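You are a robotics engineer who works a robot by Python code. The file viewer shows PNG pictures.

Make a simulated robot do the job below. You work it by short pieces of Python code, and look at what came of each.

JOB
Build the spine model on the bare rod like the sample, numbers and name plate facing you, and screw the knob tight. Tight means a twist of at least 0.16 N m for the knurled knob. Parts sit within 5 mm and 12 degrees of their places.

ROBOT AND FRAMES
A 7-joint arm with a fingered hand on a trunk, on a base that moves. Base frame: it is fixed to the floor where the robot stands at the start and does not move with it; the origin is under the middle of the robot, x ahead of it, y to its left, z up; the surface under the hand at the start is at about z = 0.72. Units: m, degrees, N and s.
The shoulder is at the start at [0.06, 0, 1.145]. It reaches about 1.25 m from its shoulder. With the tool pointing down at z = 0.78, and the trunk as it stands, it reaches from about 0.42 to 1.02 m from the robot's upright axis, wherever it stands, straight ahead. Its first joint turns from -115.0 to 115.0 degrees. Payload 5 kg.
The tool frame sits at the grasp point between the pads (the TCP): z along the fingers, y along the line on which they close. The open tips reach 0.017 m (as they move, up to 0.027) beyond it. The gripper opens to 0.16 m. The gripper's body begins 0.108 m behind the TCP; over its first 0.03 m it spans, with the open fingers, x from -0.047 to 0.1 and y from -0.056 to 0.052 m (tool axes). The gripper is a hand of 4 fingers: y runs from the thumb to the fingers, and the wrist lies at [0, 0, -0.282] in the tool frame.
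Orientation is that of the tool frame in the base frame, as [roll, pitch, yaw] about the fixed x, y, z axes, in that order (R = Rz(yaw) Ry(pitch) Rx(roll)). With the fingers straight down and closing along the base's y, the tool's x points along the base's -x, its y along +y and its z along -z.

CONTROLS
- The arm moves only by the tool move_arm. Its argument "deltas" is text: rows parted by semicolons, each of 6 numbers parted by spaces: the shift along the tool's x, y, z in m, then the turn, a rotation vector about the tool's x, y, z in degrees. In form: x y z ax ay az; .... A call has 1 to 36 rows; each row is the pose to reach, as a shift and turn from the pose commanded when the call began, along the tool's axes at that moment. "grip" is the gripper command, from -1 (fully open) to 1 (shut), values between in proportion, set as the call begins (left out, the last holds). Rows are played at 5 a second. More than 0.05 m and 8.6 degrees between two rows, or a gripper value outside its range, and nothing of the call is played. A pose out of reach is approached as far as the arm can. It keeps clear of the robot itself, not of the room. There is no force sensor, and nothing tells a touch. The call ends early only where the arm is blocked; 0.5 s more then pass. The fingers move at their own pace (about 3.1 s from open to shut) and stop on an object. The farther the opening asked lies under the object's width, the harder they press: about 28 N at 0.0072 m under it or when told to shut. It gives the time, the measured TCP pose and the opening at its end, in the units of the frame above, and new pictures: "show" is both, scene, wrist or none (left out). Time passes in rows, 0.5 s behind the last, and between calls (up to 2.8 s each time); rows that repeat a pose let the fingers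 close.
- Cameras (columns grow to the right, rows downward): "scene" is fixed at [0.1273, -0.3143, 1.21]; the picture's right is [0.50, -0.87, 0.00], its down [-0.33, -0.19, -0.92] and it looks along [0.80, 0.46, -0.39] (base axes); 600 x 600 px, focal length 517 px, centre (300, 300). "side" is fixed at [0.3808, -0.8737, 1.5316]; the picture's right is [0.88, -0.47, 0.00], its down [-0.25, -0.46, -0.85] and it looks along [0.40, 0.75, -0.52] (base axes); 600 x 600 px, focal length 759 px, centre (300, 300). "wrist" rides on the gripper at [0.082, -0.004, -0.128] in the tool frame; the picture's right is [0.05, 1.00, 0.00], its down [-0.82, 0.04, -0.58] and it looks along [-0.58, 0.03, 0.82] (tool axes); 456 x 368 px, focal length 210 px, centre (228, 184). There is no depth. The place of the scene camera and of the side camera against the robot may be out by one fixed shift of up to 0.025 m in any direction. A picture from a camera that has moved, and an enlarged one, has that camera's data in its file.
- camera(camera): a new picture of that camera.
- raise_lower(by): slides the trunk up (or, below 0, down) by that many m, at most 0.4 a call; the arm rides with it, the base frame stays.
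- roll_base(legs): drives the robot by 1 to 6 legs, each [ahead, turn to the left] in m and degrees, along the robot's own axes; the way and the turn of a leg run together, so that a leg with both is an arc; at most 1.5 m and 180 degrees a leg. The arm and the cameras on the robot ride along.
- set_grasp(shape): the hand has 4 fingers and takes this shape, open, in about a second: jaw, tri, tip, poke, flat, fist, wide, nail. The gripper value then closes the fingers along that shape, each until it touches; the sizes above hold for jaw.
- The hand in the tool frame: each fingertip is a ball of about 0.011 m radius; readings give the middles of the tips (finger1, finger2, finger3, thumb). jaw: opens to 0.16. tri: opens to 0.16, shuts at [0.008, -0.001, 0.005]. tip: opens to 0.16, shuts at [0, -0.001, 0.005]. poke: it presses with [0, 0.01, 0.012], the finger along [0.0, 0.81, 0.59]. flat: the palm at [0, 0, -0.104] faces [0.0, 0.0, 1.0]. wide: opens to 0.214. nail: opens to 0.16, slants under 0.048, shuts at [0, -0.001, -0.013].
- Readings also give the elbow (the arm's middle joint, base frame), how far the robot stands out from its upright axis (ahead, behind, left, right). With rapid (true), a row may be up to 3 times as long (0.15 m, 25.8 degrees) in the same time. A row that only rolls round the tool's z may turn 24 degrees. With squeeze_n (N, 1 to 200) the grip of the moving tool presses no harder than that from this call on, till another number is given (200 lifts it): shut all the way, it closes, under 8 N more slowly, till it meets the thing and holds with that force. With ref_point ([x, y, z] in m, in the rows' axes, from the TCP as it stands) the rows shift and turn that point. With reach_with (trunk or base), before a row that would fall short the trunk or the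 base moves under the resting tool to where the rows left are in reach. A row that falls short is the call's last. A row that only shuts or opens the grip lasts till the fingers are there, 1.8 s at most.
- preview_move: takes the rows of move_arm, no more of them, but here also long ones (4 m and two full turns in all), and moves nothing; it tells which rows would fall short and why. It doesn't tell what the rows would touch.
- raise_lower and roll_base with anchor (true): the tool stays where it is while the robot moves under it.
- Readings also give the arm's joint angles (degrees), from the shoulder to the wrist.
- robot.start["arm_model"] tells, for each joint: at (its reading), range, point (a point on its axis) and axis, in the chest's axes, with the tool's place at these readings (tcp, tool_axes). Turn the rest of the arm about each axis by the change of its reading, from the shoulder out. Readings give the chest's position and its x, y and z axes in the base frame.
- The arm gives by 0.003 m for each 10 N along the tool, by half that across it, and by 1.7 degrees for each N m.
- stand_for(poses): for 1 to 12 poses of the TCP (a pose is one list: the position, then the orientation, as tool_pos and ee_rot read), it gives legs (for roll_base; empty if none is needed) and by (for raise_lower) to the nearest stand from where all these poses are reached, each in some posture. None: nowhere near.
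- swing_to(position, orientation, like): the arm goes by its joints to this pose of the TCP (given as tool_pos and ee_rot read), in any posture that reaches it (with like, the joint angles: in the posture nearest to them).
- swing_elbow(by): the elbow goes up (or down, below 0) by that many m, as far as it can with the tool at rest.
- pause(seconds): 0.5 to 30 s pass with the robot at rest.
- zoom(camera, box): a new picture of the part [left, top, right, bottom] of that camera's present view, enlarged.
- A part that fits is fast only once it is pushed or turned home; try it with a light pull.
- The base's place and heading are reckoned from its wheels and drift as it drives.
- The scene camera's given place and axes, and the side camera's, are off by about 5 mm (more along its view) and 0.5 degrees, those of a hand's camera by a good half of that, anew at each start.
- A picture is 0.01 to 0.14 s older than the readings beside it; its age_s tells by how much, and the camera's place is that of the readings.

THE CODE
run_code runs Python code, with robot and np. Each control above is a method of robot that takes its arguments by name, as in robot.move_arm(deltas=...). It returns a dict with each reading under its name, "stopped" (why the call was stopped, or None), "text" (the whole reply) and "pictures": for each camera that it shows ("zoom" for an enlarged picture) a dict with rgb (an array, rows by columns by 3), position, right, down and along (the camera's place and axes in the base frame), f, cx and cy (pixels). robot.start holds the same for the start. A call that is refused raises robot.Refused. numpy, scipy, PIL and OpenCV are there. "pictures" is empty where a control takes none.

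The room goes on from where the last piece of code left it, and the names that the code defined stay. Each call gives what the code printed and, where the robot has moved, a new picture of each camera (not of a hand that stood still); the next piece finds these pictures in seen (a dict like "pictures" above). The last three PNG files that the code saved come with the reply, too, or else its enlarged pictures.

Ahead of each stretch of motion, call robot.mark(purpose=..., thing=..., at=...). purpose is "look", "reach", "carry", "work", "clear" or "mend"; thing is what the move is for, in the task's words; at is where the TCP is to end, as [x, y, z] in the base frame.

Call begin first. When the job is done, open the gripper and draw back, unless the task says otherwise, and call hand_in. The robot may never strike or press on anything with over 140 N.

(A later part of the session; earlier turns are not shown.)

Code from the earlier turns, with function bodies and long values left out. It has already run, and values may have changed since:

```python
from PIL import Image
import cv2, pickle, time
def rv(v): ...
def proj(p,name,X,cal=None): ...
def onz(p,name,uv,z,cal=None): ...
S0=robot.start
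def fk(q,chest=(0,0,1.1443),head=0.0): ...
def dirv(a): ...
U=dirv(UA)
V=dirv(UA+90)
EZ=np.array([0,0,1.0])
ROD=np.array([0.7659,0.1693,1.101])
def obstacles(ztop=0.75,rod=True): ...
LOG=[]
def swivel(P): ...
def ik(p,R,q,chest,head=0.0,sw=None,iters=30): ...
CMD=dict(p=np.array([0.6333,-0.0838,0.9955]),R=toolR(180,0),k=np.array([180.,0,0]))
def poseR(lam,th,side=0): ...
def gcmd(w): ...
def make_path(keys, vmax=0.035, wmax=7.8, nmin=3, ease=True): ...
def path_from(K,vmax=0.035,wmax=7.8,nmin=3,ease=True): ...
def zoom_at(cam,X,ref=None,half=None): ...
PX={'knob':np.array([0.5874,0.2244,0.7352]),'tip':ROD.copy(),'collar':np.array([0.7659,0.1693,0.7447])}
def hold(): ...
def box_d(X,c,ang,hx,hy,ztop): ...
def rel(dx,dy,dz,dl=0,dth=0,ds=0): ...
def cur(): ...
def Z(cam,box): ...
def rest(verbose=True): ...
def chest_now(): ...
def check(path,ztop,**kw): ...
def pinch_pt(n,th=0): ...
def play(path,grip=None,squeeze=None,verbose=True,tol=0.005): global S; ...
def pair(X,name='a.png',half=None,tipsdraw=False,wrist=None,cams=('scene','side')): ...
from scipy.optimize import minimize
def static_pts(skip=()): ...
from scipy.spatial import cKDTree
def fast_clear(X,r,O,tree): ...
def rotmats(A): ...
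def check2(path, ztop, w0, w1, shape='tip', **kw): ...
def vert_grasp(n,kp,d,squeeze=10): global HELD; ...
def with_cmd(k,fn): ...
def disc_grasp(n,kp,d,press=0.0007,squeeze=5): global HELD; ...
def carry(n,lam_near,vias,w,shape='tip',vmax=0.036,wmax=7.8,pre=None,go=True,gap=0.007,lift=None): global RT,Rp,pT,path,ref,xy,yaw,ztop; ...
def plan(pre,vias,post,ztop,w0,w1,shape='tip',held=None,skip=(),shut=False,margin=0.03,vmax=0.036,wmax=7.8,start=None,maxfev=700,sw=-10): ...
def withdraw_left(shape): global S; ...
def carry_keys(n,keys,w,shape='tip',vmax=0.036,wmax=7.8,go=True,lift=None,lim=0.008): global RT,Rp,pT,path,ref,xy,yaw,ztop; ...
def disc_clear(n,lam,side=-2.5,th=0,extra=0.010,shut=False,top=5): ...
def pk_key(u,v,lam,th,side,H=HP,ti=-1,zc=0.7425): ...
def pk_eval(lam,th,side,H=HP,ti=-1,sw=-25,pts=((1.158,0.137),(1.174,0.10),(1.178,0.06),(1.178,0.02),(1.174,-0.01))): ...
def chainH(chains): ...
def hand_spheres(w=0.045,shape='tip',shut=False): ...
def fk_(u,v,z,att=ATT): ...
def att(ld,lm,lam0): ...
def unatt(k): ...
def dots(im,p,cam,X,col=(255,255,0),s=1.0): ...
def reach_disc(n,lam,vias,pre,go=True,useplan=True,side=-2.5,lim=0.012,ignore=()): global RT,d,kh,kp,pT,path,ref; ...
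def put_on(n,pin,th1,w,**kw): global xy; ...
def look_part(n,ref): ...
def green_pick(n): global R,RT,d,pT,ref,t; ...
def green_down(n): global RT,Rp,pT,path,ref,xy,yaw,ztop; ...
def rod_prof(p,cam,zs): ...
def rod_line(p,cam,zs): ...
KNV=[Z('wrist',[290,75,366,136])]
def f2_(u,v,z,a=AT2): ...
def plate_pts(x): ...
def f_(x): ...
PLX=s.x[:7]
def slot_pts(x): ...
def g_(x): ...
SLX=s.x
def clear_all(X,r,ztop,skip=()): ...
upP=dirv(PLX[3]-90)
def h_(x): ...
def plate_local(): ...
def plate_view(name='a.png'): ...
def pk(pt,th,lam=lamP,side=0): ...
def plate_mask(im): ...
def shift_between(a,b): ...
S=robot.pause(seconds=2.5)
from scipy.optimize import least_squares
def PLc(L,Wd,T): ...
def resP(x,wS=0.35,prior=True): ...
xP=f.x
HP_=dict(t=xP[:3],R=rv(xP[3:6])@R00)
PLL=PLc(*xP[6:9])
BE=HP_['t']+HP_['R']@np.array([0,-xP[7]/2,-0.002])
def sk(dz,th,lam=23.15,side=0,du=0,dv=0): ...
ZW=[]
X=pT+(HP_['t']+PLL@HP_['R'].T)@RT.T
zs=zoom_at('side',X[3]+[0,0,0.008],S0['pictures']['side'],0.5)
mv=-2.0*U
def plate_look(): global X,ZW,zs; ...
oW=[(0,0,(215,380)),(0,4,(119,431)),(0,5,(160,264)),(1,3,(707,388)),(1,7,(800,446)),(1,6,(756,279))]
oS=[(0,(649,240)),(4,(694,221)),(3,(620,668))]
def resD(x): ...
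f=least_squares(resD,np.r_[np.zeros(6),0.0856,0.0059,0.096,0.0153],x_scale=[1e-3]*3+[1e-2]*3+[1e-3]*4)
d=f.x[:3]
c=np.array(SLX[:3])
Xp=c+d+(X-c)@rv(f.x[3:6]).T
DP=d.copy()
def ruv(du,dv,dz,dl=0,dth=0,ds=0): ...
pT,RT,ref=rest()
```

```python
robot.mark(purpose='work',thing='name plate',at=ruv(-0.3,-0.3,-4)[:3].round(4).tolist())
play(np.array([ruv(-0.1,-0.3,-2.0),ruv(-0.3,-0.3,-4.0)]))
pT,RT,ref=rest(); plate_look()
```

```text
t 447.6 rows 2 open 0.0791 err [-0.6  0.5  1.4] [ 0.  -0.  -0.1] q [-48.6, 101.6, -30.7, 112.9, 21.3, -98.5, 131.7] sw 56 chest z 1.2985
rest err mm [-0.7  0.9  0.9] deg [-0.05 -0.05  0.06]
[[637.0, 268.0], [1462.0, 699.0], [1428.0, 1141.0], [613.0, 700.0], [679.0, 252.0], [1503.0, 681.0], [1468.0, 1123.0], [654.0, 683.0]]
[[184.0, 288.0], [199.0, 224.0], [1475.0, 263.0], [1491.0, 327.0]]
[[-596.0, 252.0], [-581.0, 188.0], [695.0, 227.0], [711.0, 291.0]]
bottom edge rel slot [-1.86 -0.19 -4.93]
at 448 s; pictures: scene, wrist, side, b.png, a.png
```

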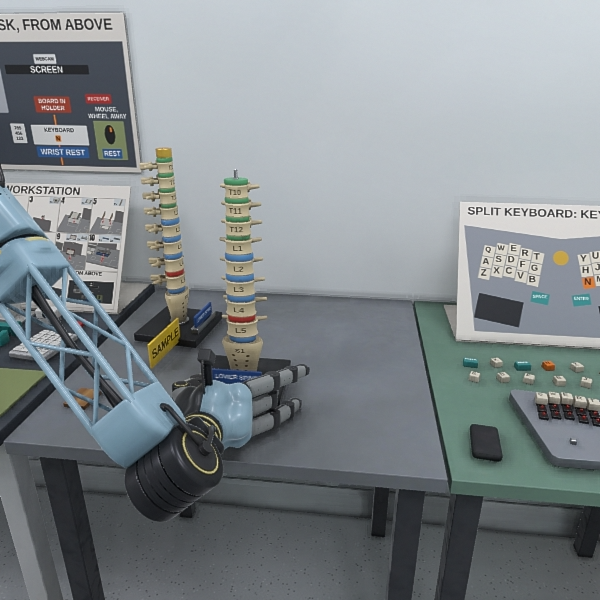

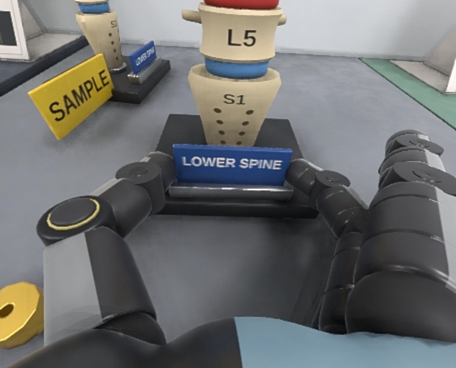

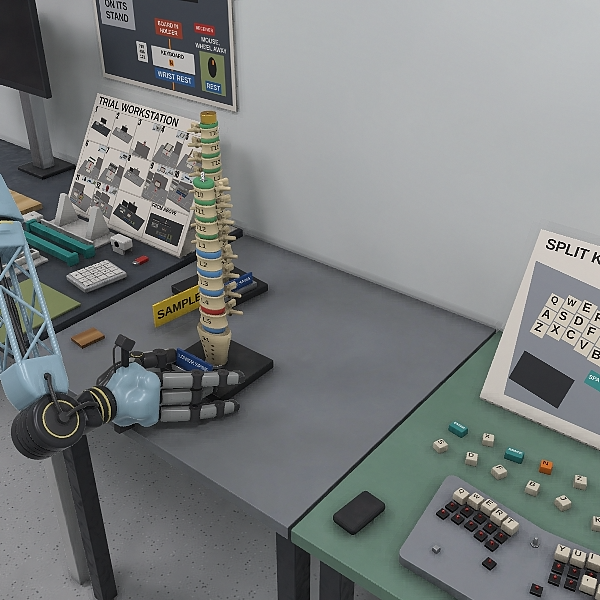

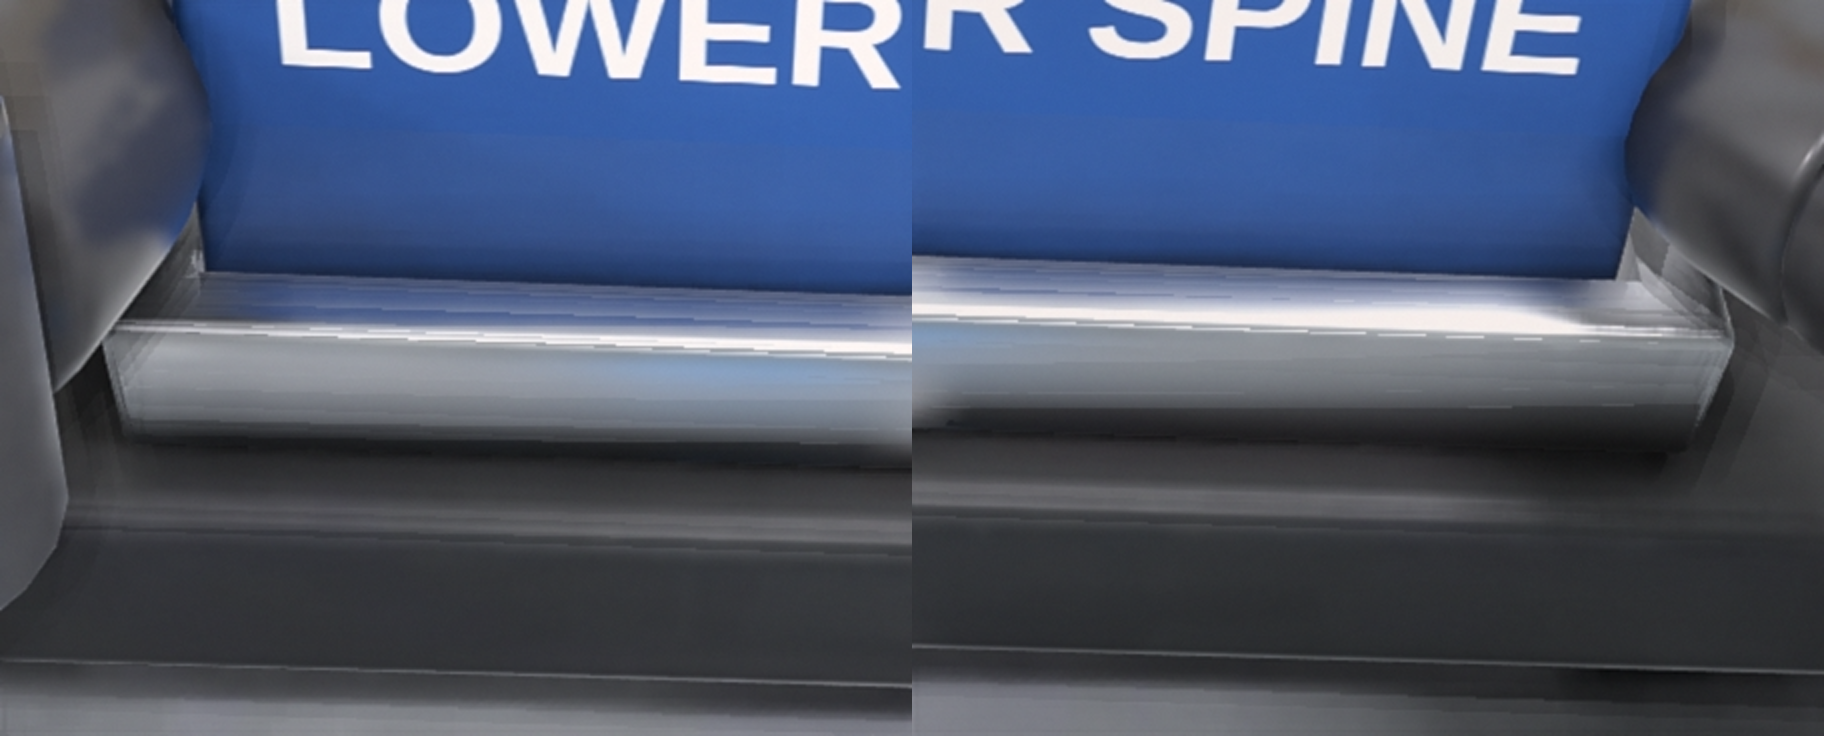

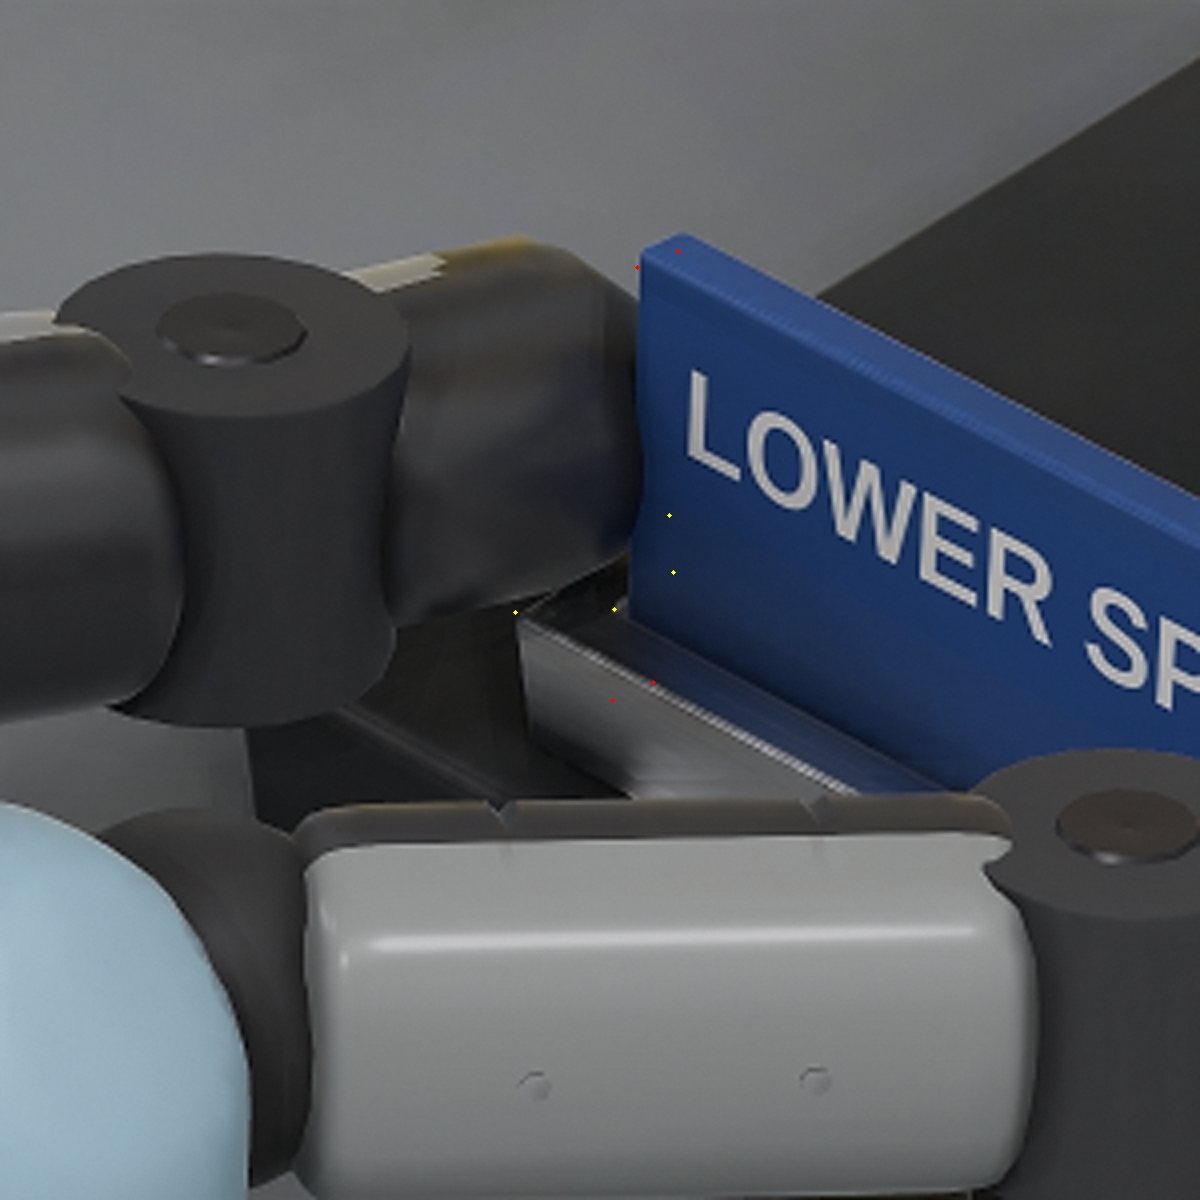

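```python
robot.mark(purpose='clear',thing='name plate',at=CMD['p'].round(4).tolist())
play(np.vstack([hold()]*2),grip=gcmd(0.098))
pT,RT,ref=rest(); print(S['fingertips'])
zw=Z('wrist',[150,130,310,259]); i1=cv2.resize(zw['rgb'],None,fx=3,fy=3,interpolation=cv2.INTER_CUBIC); Image.fromarray(i1).save('b.png')
zz=pair(np.array(SLX[:3])+[0,0,0.008],'a.png',half=1.0,wrist=[100,30,196,107])
```

```text
t 449.3 rows 2 open 0.0983 err [-0.1 -0.   1.2] [-0.1 -0.   0.1] q [-48.5, 101.7, -30.8, 112.8, 21.2, -98.4, 131.7] sw 56 chest z 1.2984
rest err mm [-0.3  0.4  0.5] deg [-0.12 -0.05  0.09]
[[0.0297, 0.1243, -0.0137], [0.0003, 0.0602, 0.0074], [-0.0297, 0.1236, -0.0137], [0.0003, -0.0609, 0.0039]]
at 449 s; pictures: scene, wrist, side, b.png, a.png
```

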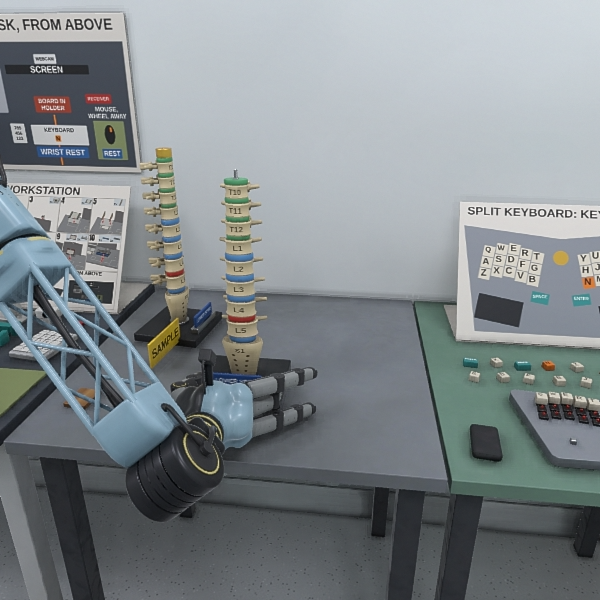

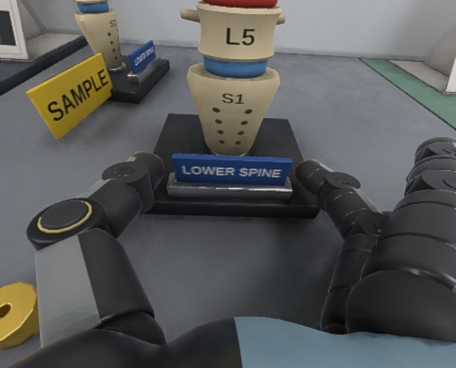

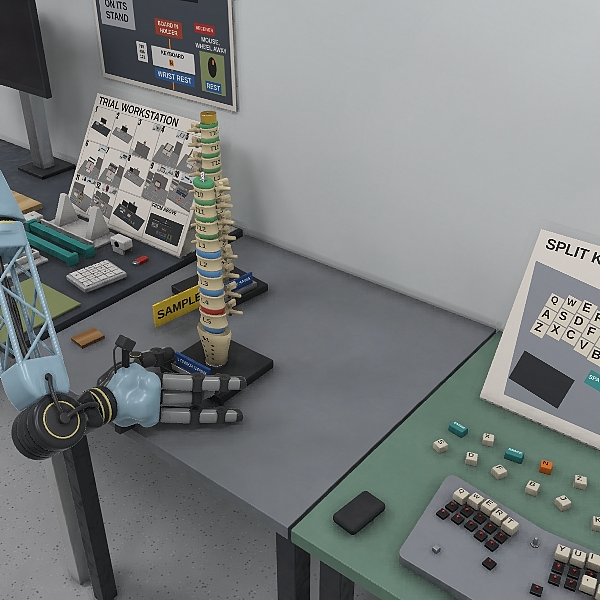

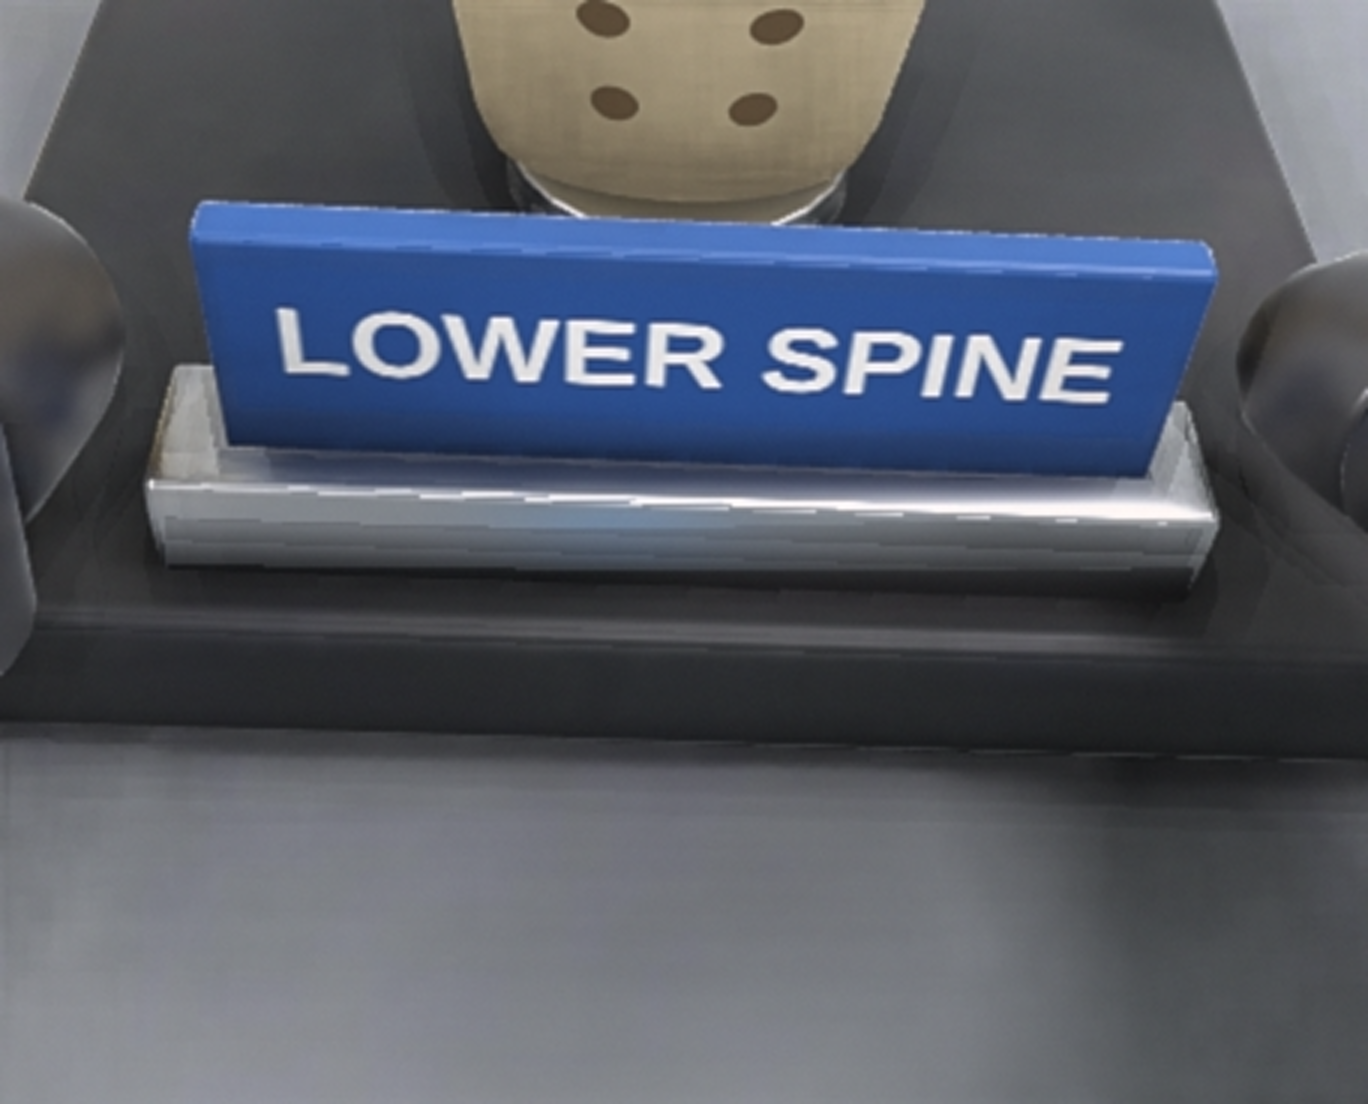

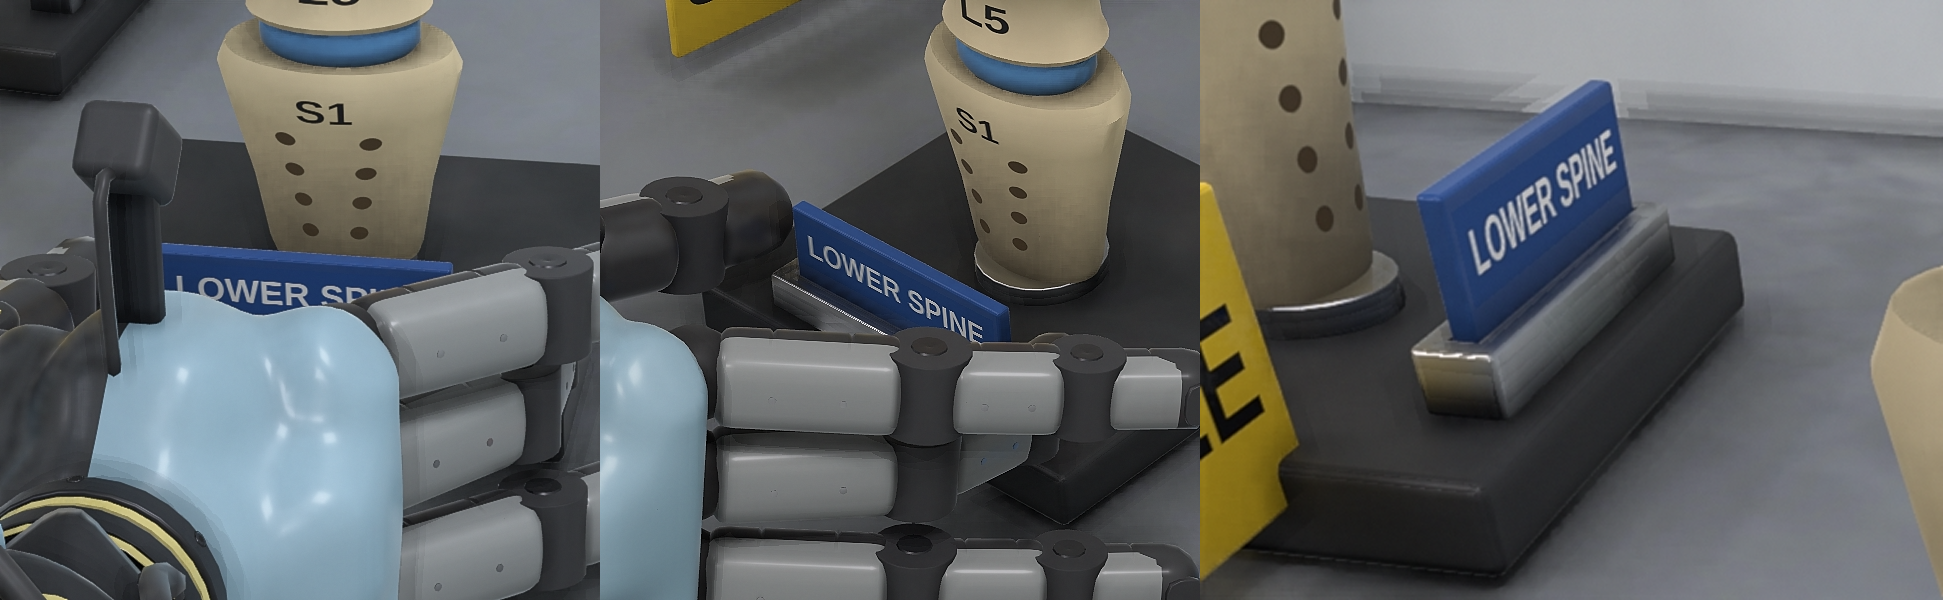

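```python
# upright plate model: du,dv,ztop,tilt,yaw,roll
def plate_up(x):
    R=rv(np.radians(x[4])*EZ)@rv(np.radians(x[5])*U)@rv(np.radians(x[3])*V)@np.stack([-V,EZ,-U],1)
    return np.r_[SLX[:2],0]+x[0]*U+x[1]*V+x[2]*EZ+(PLL-[0,xP[7]/2,-0.002])@R.T
oS2=[('scene',0,1,(452,268)),('side',1,0,(193,206)),('side',1,4,(205,201)),('side',1,1,(398,306)),('side',1,5,(410,300))]
oW2=[(0,(190,238)),(4,(199,200)),(1,(1218,278)),(5,(1209,241))]
def r2(x):
    Xq=plate_up(x); r=[]
    for cam,i,j,uv in oS2: r+=list((proj(zz[i],cam,Xq[j])[0]-uv)/1.0)
    for j,uv in oW2: r+=list((proj(zw,'wrist',Xq[j]-x[6:9])[0]*3-uv)/2)
    r+=list((x[6:9]-DP)/0.001)+[x[3]/5]
    return np.array(r)
f=least_squares(r2,np.r_[0,0,0.776,0,0,0,DP],x_scale=[1e-3]*3+[1]*3+[1e-3]*3); print(f.x.round(4),f.fun.round(1))
Xq=plate_up(f.x); print('front face at slot level',[proj(zz[1],'side',Xq[0]+(Xq[3]-Xq[0])*t)[0].round(0) for t in (0.6,0.65,0.7,0.75)])
z1=zoom_at('side',np.array([0.89,0.372,0.76]),S0['pictures']['side'],0.7); z2=zoom_at('scene',np.array([0.89,0.372,0.76]),S0['pictures']['scene'],0.7)
Image.fromarray(np.hstack([z1['rgb'],z2['rgb']])).save('a.png')
```

```text
[-0.0005 -0.0008  0.7766 -4.6557 -0.6297 -0.8908  0.0012  0.0006  0.0017] [-0.9 -2.   1.6 -1.8 -0.  -4.   0.2  4.7 -1.5  3.  -0.   0.9 -0.1  2.5  0.1 -2.2  0.1 -1.1 -0.  -0.1 -0.1 -0.9]
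front face at slot level [array([206., 261.]), array([207., 266.]), array([208., 271.]), array([209., 276.])]
at 449 s; pictures: a.png
```

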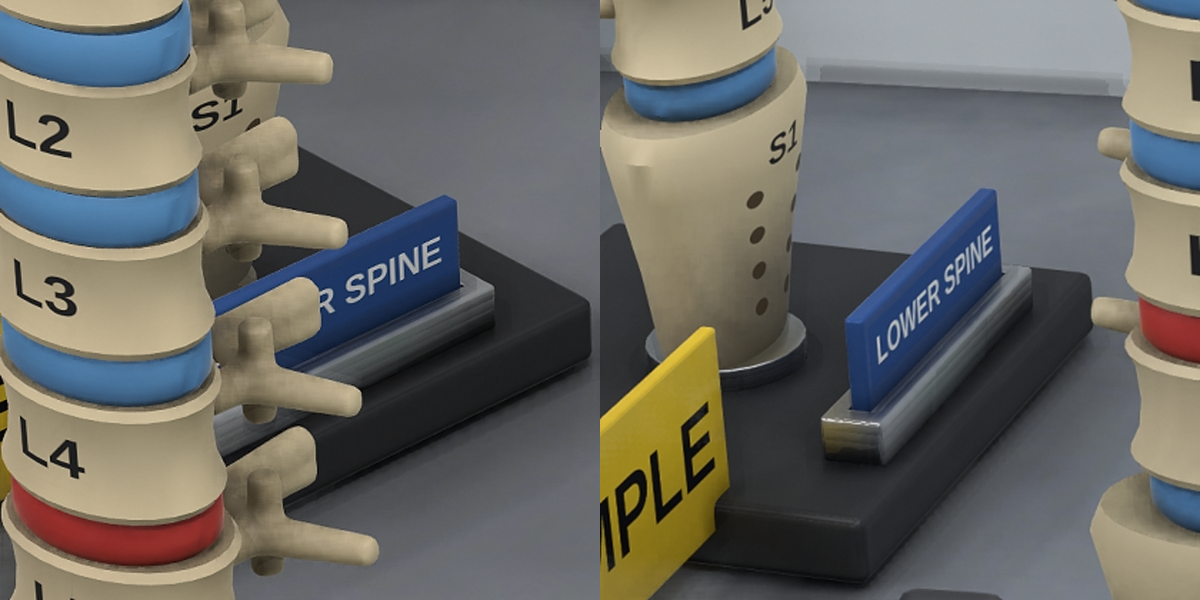

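```python
z1=zoom_at('side',np.array([0.932,0.374,0.762]),S0['pictures']['side'],0.3); z2=zoom_at('side',np.array(SLX[:3])+0.035*V+[0,0,0.012],S0['pictures']['side'],0.35)
Image.fromarray(np.hstack([z1['rgb'],z2['rgb']])).save('a.png')
```

```text
at 449 s; pictures: a.png
```

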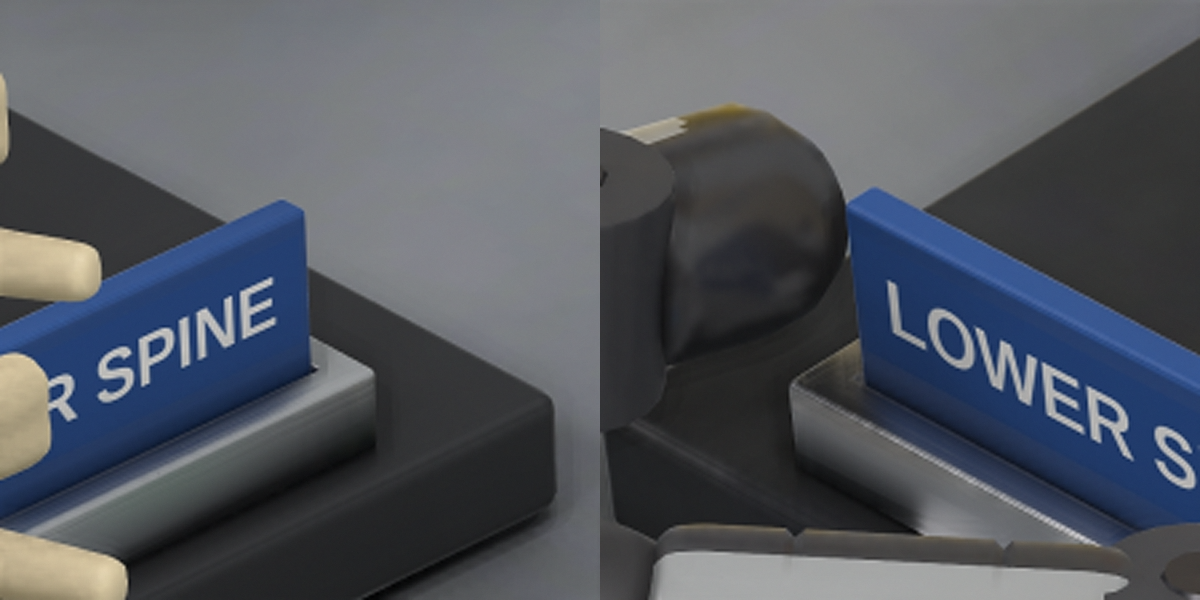

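```python
print(type(KNV), len(KNV))
for k in (KNV.items() if isinstance(KNV,dict) else enumerate(KNV)):
    v=k[1]; print(k[0],type(v), (list(v.keys()) if isinstance(v,dict) else [type(a) for a in v]))
zk=Z('wrist',[0,280,76,341]); print(PX['knob'])
Image.fromarray(cv2.resize(zk['rgb'],None,fx=2,fy=2)).save('a.png')
```

```text
<class 'list'> 2
0 <class 'dict'> ['position', 'right', 'down', 'along', 'f', 'cx', 'cy', 'age_s', 'rgb', 'raw']
1 <class 'dict'> ['position', 'right', 'down', 'along', 'f', 'cx', 'cy', 'age_s', 'rgb', 'raw']
[0.5857 0.2237 0.7354]
at 449 s; pictures: a.png
```

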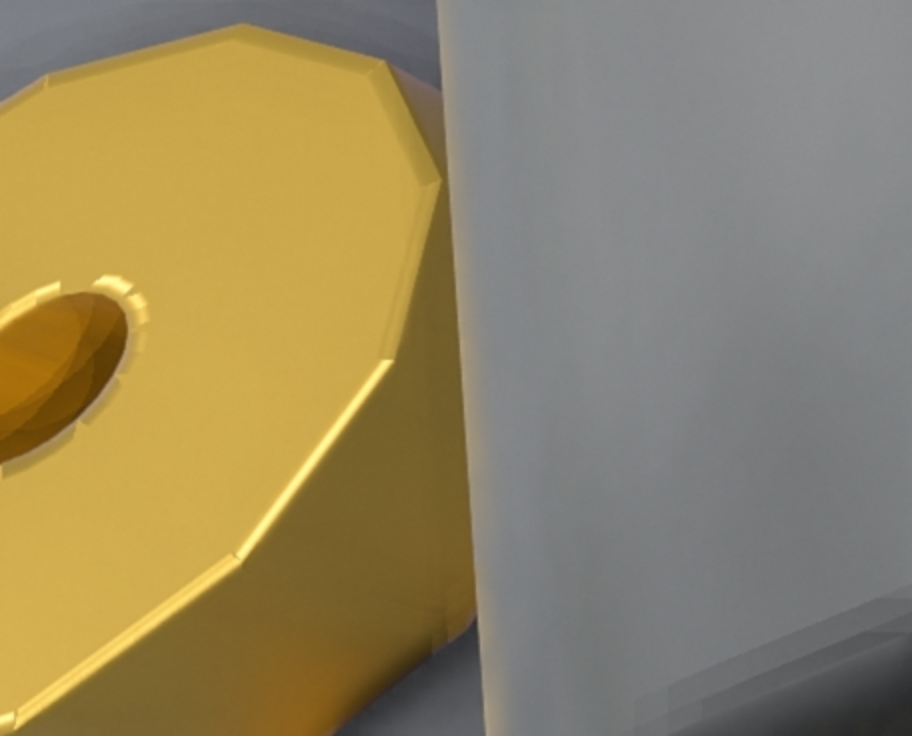

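```python
cs=np.array([(45,76),(243,24),(386,61),(441,181),(394,361),(241,563),(17,729)])/2
Pk=np.array([onz(zk,'wrist',c,0.7352-DP[2])[0] if np.ndim(onz(zk,'wrist',c,0.7352))>1 else onz(zk,'wrist',c,0.7352-DP[2]) for c in cs])+DP
def rk(x): return np.concatenate([Pk[i,:2]-(x[:2]+x[2]*dirv(x[3]-30*i)[:2]) for i in range(len(Pk))])*1000
a0=np.degrees(np.arctan2(*(Pk[0,:2]-PX['knob'][:2])[::-1]))
f=least_squares(rk,[0.5857,0.2237,0.0155,a0],x_scale=[1e-3,1e-3,1e-3,1]); print(f.x,f.fun.round(2),'corner az mod 30:',f.x[3]%30)
KAZ=f.x[3]%30
Image.fromarray(np.hstack([k['rgb'] for k in KNV])).save('a.png')
```

```text
[ 0.5857  0.2253  0.0152 56.1753] [-0.06  0.05  0.02 -0.    0.05 -0.06 -0.03 -0.01 -0.02 -0.   -0.02  0.04  0.06 -0.02] corner az mod 30: 26.175347153753634
at 449 s; pictures: a.png
```

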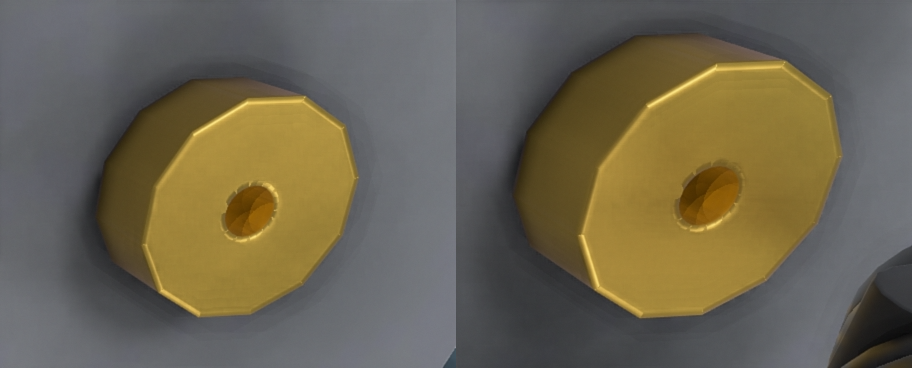

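```python
_ca4=clear_all
def clear_all(X,r,ztop,skip=()):
    D=_ca4(X,r,ztop,skip); D.pop('plate',None)
    D['nplate']=np.min(box_d(X,SLX[:3],SLX[3],0.004,0.042,0.777)-r)
    D['block']=np.min(box_d(X,PLX[:3]+0.004*upP,PLX[3],0.027,0.022,0.728)-r)
    return D
KN=np.array([0.5857,0.2243,0.7357]); lamK=131.2
def kk(dz,lam=lamK,side=-1.0): 
    R=poseR(lam,0,side); return np.r_[KN+[0,0,dz]-R@np.array([0,-0.0015,0.005]),lam,0,side]
path=make_path([ruv(-18,0,9,0,2),[0.645,0.145,0.81,45,-55,0],[0.595,0.195,0.815,100,-14,0],kk(0.035)],vmax=0.034,wmax=7.8)
b,qs,P=check(path,1.0885,w=0.098,shape='tip')
print(path.round(3)[::2]); print(qs[::3].round(0))
# poses over the rod for the strokes
q=qs[-1]
p2=path_from(np.array([kk(0.0),kk(0.04),[0.62,0.2,0.98,190,0,0],[0.68,0.185,1.15,235,0,0],[ROD[0],ROD[1],1.135,251.2,0,0]]))
b,qs2,P=check(p2,1.0885,w=0.03,shape='tip',shut=True,q=q,start=kk(0.0),skip=('knob',)); print(qs2[::3].round(0))
p3=path_from(np.array([[ROD[0],ROD[1],1.115,281.2,0,0],[ROD[0],ROD[1],1.105,-48.8,0,0]]))
b,qs3,P=check(p3,1.0885,w=0.03,shape='tip',shut=True,q=qs2[-1]+[0,0,0,0,0,0,-30],start=p3[0],skip=('knob',)); print(qs3[::6].round(0))
```

```text
rows 20 tight: [('hand:stack', -7, 10), ('hand:stand', 6, 0), ('hand:nplate', 7, 0), ('hand:table', 8, 0), ('hand:rod', 13, 10), ('hand:sign', 37, 18), ('hand:knob', 39, 0)]
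  q end [ -86.  127.  -85.  114.  -54. -100.  112.] sw 119 limit margin [ 26.  28.  62.  21. 108.   9.  33.] min|j6| 98.0 max step [3. 2. 5. 5. 9. 1. 4.]
[[  0.694   0.139   0.768  22.8   -77.85    0.   ]
 [  0.663   0.139   0.795  30.08  -67.366   0.   ]
 [  0.649   0.144   0.809  42.089 -57.453   0.   ]
 [  0.634   0.15    0.812  53.906 -47.311   0.   ]
 [  0.62    0.161   0.813  65.91  -37.39    0.   ]
 [  0.608   0.173   0.814  78.29  -27.946   0.   ]
 [  0.599   0.186   0.815  91.182 -19.215   0.   ]
 [  0.593   0.199   0.813 104.698 -11.49   -0.039]
 [  0.589   0.213   0.797 118.793  -4.891  -0.473]
 [  0.587   0.223   0.779 129.115  -0.771  -0.913]]
[[ -48.  102.  -31.  113.   21.  -98.  132.]
 [ -53.   99.  -37.  124.    7.  -99.  136.]
 [ -57.  101.  -52.  126.  -17. -103.  139.]
 [ -63.  106.  -65.  123.  -35. -105.  138.]
 [ -69.  112.  -75.  120.  -48. -106.  134.]
 [ -76.  118.  -82.  117.  -55. -105.  126.]
 [ -84.  124.  -85.  115.  -55. -102.  116.]]
rows 21 tight: [('hand:table', 10, 0), ('hand:rod', 18, 19), ('hand:stack', 27, 20), ('hand:stand', 41, 0), ('hand:block', 47, 0), ('hand:sign', 57, 0), ('hand:nplate', 62, 0)]
  q end [ -47.  112. -131.   96.  -65. -130.  -12.] sw 135 limit margin [ 25.  28.  15.  29.  91. -20.  59.] min|j6| 98.0 max step [3. 2. 4. 4. 3. 4. 9.]
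[[ -86.  127.  -85.  114.  -54. -100.  112.]
 [ -85.  125.  -89.  116.  -56. -104.  109.]
 [ -80.  126.  -99.  118.  -60. -113.   85.]
 [ -74.  126. -108.  118.  -62. -120.   61.]
 [ -66.  124. -118.  117.  -67. -127.   36.]
 [ -58.  118. -129.  113.  -73. -134.   12.]
 [ -51.  114. -132.  104.  -70. -134.   -8.]
 [ -47.  112. -131.   96.  -65. -130.  -12.]]
rows 45 tight: [('hand:stack', 2, 38), ('hand:rod', 9, 10), ('hand:sample', 131, 14), ('arm:rod', 170, 0), ('arm:stack', 175, 0), ('arm:sample', 282, 0), ('arm:ltable', 300, 0)]
  q end [ -58.   97. -107.   97.  -84. -108.  282.] sw 107 limit margin [  54.   41.   16.   50.   80.  -15. -110.] min|j6| 108.0 max step [1. 1. 2. 1. 1. 1. 8.]
[[ -47.  112. -131.   96.  -65. -130.  -42.]
 [ -50.  111. -125.   96.  -69. -125.   -4.]
 [ -53.  108. -120.   96.  -73. -121.   41.]
 [ -54.  105. -117.   96.  -77. -117.   86.]
 [ -56.  102. -114.   96.  -79. -114.  131.]
 [ -57.  100. -111.   97.  -81. -112.  177.]
 [ -57.   99. -109.   97.  -83. -110.  223.]
 [ -58.   98. -108.   97.  -84. -108.  269.]]
at 449 s; pictures: none, as the robot has not moved
```

```python
print(S['elbow'],S['chest position'])
def tryp(keys,w=0.098,q=None,start=None,**kw):
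    p=path_from(np.array([cur() if start is None else start]+[np.r_[k,np.zeros(6-len(k))] for k in keys]),0.034,7.8)
    b,qs,P=check(p,1.0885,w=w,shape='tip',q=q,start=start,**kw); return p,qs
for lamE in (11.2,41.2,71.2,131.2):
    print('--- lam',lamE)
    p,qs=tryp([ruv(-18,0,9,0,2),[0.64,0.15,0.81,10+0.1*lamE,-48,0],[0.595,0.20,0.815,10+0.4*lamE,-8,0],kk(0.035,lamE)])
    p2,qs2=tryp([kk(0.04,lamE),[0.60,0.22,0.98,lamE+(251-lamE)*0.45,0,0],[0.66,0.195,1.16,235,0,0],[ROD[0],ROD[1],1.135,251.2,0,0]],w=0.03,q=qs[-1],start=kk(0,lamE),shut=True,skip=('knob',))
for l in LOG[-45::3]: print(l['time'],l['tool_pos'],l['ee_rot'],l['joint angles'],round(swivel(fk(l['joint angles'])[2])),l['chest position'])
```

```text
[0.4245, 0.3452, 1.1601] [0.0306, -0.0014, 1.2984]
--- lam 11.2
rows 14 tight: [('hand:stand', 5, 0), ('hand:nplate', 7, 0), ('hand:table', 8, 0), ('hand:knob', 38, 0), ('hand:stack', 51, 0), ('hand:block', 64, 13), ('hand:rod', 71, 0)]
  q end [-16.  61.   9. 114. -56.  11. 155.] sw -9 limit margin [ 57.  53. 114.  15. 106.  16.  15.] min|j6| 4.0 max step [12.  5. 15.  6. 13. 14.  7.]
rows 37 tight: [('hand:table', 10, 0), ('hand:rod', 17, 35), ('hand:stack', 27, 35), ('hand:stand', 55, 0), ('hand:nplate', 57, 0), ('hand:block', 71, 0), ('arm:stack', 112, 0)]
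  q end [  31.   66.   80.   96.  -67.   78. -102.] sw -66 limit margin [77. 69. 65. 27. 97. 37. 16.] min|j6| 9.0 max step [4. 3. 4. 4. 1. 3. 9.]
--- lam 41.2
rows 15 tight: [('hand:stand', 5, 0), ('hand:nplate', 7, 0), ('hand:table', 8, 0), ('hand:knob', 38, 0), ('hand:stack', 39, 14), ('hand:rod', 59, 14), ('hand:block', 78, 14)]
  q end [ -40.   62.  -17.  114. -109.  -15.  190.] sw 16 limit margin [ 57.  53. 112.  15.  55.  16. -18.] min|j6| 9.0 max step [10.  5. 12.  6. 26. 11. 17.]
rows 33 tight: [('hand:stand', 4, 0), ('hand:table', 10, 0), ('hand:nplate', 10, 0), ('hand:rod', 17, 31), ('hand:stack', 27, 31), ('hand:block', 81, 0), ('hand:sign', 107, 0)]
  q end [ -11.   35.    4.   96. -183.  -49.   35.] sw -2 limit margin [ 69.  42. 125.  27. -19.  66. -19.] min|j6| 13.0 max step [2. 3. 3. 4. 4. 2. 8.]
--- lam 71.2
rows 17 tight: [('hand:stand', 6, 0), ('hand:nplate', 6, 16), ('hand:table', 8, 0), ('hand:stack', 18, 13), ('hand:rod', 38, 13), ('hand:knob', 39, 0), ('arm:table', 88, 0)]
  q end [-52.  67. -31. 114. -93. -28. 151.] sw 31 limit margin [ 56.  53. 109.  15.  70.  16.   7.] min|j6| 28.0 max step [ 2.  5.  2.  6. 14.  9.  7.]
rows 29 tight: [('hand:stand', -1, 0), ('hand:table', 10, 0), ('hand:nplate', 13, 0), ('hand:rod', 18, 27), ('hand:stack', 27, 27), ('hand:block', 100, 0), ('hand:sign', 104, 0)]
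  q end [ -32.   37.  -25.   96. -161.  -51.   18.] sw 15 limit margin [ 57.  45. 110.  27.   2.  64.  20.] min|j6| 27.0 max step [3. 3. 2. 4. 4. 2. 8.]
--- lam 131.2
rows 23 tight: [('hand:stand', 6, 0), ('hand:nplate', 7, 0), ('hand:table', 8, 0), ('hand:stack', 8, 12), ('hand:rod', 28, 12), ('hand:sign', 33, 20), ('hand:knob', 39, 0)]
  q end [-69.  83. -53. 114. -80. -54.  92.] sw 61 limit margin [43. 53. 94. 15. 82. 16. 23.] min|j6| 53.0 max step [ 2.  4.  3.  6. 11.  7.  7.]
rows 21 tight: [('hand:table', 10, 0), ('hand:rod', 19, 19), ('hand:stack', 27, 20), ('hand:stand', 41, 0), ('hand:block', 47, 0), ('hand:sign', 57, 0), ('hand:nplate', 62, 0)]
  q end [ -57.   57.  -69.   96. -123.  -69.   -8.] sw 53 limit margin [37. 70. 69. 27. 40. 46. 79.] min|j6| 53.0 max step [5. 3. 3. 4. 4. 2. 7.]
356.1 [0.9794, 0.3258, 0.7191] [177.7, 0.0, -14.2] [-26.8, 69.7, 4.6, 93.8, -18.7, 19.0, 150.9] -5 [0.3556, 0.0028, 1.2939]
365.3 [0.7671, 0.1734, 1.1149] [178.5, -0.2, 103.3] [27.3, 16.6, 58.0, 142.0, -28.9, 30.7, 41.6] -15 [0.3555, 0.0033, 1.2953]
369.9 [0.7661, 0.1715, 1.0619] [178.5, 3.0, 106.0] [10.7, 22.3, 42.6, 143.1, -44.6, 26.4, 55.3] -15 [0.3557, 0.0034, 1.2953]
378.6 [0.6309, 0.3088, 0.7754] [175.2, -2.8, -52.6] [-50.3, 59.3, 5.1, 132.5, 42.5, -8.6, 154.1] -5 [0.3576, 0.003, 1.2972]
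383.3 [0.6313, 0.3086, 0.7602] [175.3, -2.8, -52.5] [-47.9, 61.4, 7.3, 131.5, 47.3, -10.9, 148.1] -8 [0.3575, 0.0032, 1.2973]
391.0 [0.7638, 0.169, 1.0833] [176.6, -3.5, 19.7] [-61.8, 15.8, -36.4, 144.4, 15.8, 20.5, 82.6] 9 [0.3575, 0.003, 1.2974]
399.3 [0.9737, 0.1915, 0.7721] [-176.0, -0.1, 113.1] [-18.2, 61.9, 0.4, 105.0, -2.1, 16.9, -2.4] 0 [0.3577, 0.003, 1.2974]
404.7 [1.0549, 0.2259, 0.7178] [177.5, 0.1, 76.0] [-24.1, 70.3, -5.9, 92.0, 14.6, 16.4, 22.5] 6 [0.3575, 0.003, 1.2974]
408.7 [1.0532, 0.2265, 0.7179] [179.0, -0.2, 75.9] [-23.2, 70.5, -5.2, 91.4, 14.5, 17.8, 22.0] 5 [0.3571, 0.0028, 1.2976]
416.7 [0.7682, 0.1701, 1.1104] [-168.8, 0.2, 115.5] [-25.4, 15.8, -0.2, 134.5, -0.2, 40.9, 0.1] 0 [0.3577, 0.0029, 1.2982]
421.0 [0.7696, 0.1713, 1.083] [-169.6, 0.1, 116.3] [-25.4, 18.8, 0.1, 135.4, -0.4, 36.2, -0.3] 0 [0.3575, 0.003, 1.2982]
426.0 [0.4435, 0.1643, 1.1466] [-173.9, 0.2, 115.9] [-25.3, 9.3, 0.2, 136.1, -0.6, 40.6, 0.0] 0 [0.0301, -0.0006, 1.297]
433.5 [0.5891, 0.3676, 0.7392] [179.9, 24.8, -73.0] [-26.0, 67.9, -0.3, 103.3, 79.6, 25.3, 111.0] 0 [0.0302, -0.0015, 1.2948]
437.5 [0.5869, 0.3772, 0.742] [179.9, -0.1, -73.0] [-55.8, 69.1, -22.9, 100.8, 62.3, 24.2, 150.0] 23 [0.0306, -0.0011, 1.2947]
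446.9 [0.7097, 0.1447, 0.768] [179.8, -78.9, 23.5] [-49.9, 102.1, -31.8, 113.2, 22.1, -97.9, 133.3] 58 [0.0305, -0.0014, 1.2987]
at 449 s; pictures: none, as the robot has not moved
```

```python
import time
ch,hd=chest_now(); q0=np.array(S['joint angles'],float)
Hs98=hand_spheres(0.098,'tip'); 
def sim(p,q,pull=0.0):
    qs=[q]
    for k in p:
        R=poseR(*k[3:]); 
        if pull>0:
            s=swivel(fk(q,ch,hd)[2]); q,e,P=ik(k[:3],R,q,ch,hd,s-np.clip(s,-pull,pull),iters=4)
        else: q,e,P=ik(k[:3],R,q,ch,hd,None,iters=3)
        qs.append(q)
    return np.array(qs),P
Oc=obstacles(1.0885); treeK=cKDTree(static_pts(('plate',)))
def mk(x,lamE):
    v=np.array([[0.63,0.15,0.815,25,-48,0],[0.575,0.20,0.82,25+0.45*(lamE-25),-10,0]])+x.reshape(2,6)*[0.02,0.02,0.02,15,10,8]
    return path_from(np.array([cur(),ruv(-18,0,9,0,2),v[0],v[1],kk(0.035,lamE)]),0.034,7.8)
def costK(x,lamE):
    p=mk(x,lamE); qs,P=sim(p,q0); Rs=rotmats(p[:,3:])
    X=np.vstack([p[j,:3]+Hs98[:,:3]@Rs[j].T for j in range(3,len(p))]); r=np.tile(Hs98[:,3],len(p)-3)
    c=fast_clear(X,r,Oc,treeK); viol=np.clip(0.028-c,0,None)
    dd=np.diff(np.vstack([cur(),p]),axis=0); L=np.sum(np.linalg.norm(dd[:,:3],axis=1))/0.034+np.sum(np.linalg.norm(dd[:,3:],axis=1))/7.8
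    dq=np.abs(np.diff(qs,axis=0))
    return L+600*viol.max()+(swivel(P)/8)**2+(qs[-1,4]/20)**2+(min(qs[-1,5]-4,0)/3)**2+np.sum(np.clip(dq-14,0,None)**2)/10+0.1*x@x
res={}
for lamE in (11.2,131.2):
    t0=time.time(); r=minimize(costK,np.zeros(12),args=(lamE,),method='Powell',options=dict(maxfev=500,xtol=0.1,ftol=0.01),bounds=[(-4,4)]*12); res[lamE]=r.x
    p=mk(r.x,lamE); print(lamE,round(r.fun,1),round(time.time()-t0)); b,qs,P=check(p,1.0885,w=0.098,shape='tip'); print(p[::3].round(3)); print(qs[::3].round(0))
    print('with pull',sim(p,q0,2)[0][-1].round(0),sim(p,q0,5)[0][-1].round(0))
```

```text
11.2 17.2 16
rows 14 tight: [('hand:stand', 5, 0), ('hand:nplate', 8, 0), ('hand:table', 8, 0), ('hand:knob', 39, 0), ('hand:stack', 51, 0), ('hand:block', 64, 13), ('hand:rod', 71, 0)]
  q end [-24.  60.   0. 114. -10.   7. 113.] sw 0 limit margin [ 54.  53. 116.  17. 141.  16.  40.] min|j6| 1.0 max step [ 8.  7.  7.  5.  5. 11.  3.]
[[  0.695   0.139   0.768  22.8   -77.902   0.   ]
 [  0.63    0.18    0.795  16.081 -61.81   -5.683]
 [  0.609   0.197   0.796  11.95  -40.162  -8.162]
 [  0.6     0.204   0.794  10.272 -17.963  -8.937]
 [  0.587   0.221   0.778  11.009  -1.725  -2.223]]
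[[-48. 102. -31. 113.  21. -98. 132.]
 [-54.  92. -27. 126.  21. -88. 130.]
 [-57.  75. -23. 130.  18. -56. 123.]
 [-51.  64. -21. 126.   5. -25. 121.]
 [-33.  59.  -7. 117.  -8.   1. 116.]]
with pull [-49.  65. -28. 114. -99. -25. 215.] [-25.  60.   0. 114. 171.  -7. -68.]
131.2 37.0 39
rows 32 tight: [('hand:stand', 6, 0), ('hand:nplate', 7, 0), ('hand:table', 8, 0), ('hand:stack', 29, 24), ('hand:knob', 32, 14), ('hand:sign', 34, 29), ('hand:rod', 49, 24)]
  q end [-23.  60.   1. 114.  -7.   5. -11.] sw -1 limit margin [ 49.  53. 115.  22.  92.  16.  40.] min|j6| 2.0 max step [ 7.  6.  8.  5. 12. 10.  9.]
[[  0.695   0.139   0.769  22.8   -77.836   0.   ]
 [  0.648   0.155   0.788   6.932 -67.955  -4.322]
 [  0.623   0.183   0.795 -12.807 -58.864 -10.827]
 [  0.604   0.201   0.795  -8.147 -38.849 -15.936]
 [  0.594   0.211   0.793   5.756 -21.082 -18.772]
 [  0.587   0.218   0.791  23.111  -6.564 -20.734]
 [  0.585   0.222   0.788  44.853  -1.316 -21.069]
 [  0.585   0.223   0.785  67.447  -0.651 -18.39 ]
 [  0.586   0.224   0.782  89.706  -0.254 -13.608]
 [  0.586   0.225   0.778 111.625  -0.053  -7.433]
 [  0.587   0.225   0.776 129.15   -0.001  -1.708]]
[[-48. 102. -31. 113.  21. -98. 132.]
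 [-52.  92. -25. 124.  26. -87. 129.]
 [-55.  79. -14. 122.  53. -61. 113.]
 [-52.  68. -10. 120.  69. -40.  91.]
 [-49.  63. -12. 120.  66. -22.  72.]
 [-60.  66. -28. 117.  72.   3.  50.]
 [-60.  66. -28. 117.  62.   5.  38.]
 [-43.  61. -11. 121.  44. -12.  24.]
 [-32.  59.  -4. 122.  24. -15.  14.]
 [-26.  59.  -1. 120.   8.  -9.   3.]
 [-23.  60.   1. 116.  -4.   2.  -8.]]
with pull [ -24.   60.    0.  114. -177.   -5.  159.] [-24.  60.   0. 114.   3.   5. -21.]
at 449 s; pictures: none, as the robot has not moved
```

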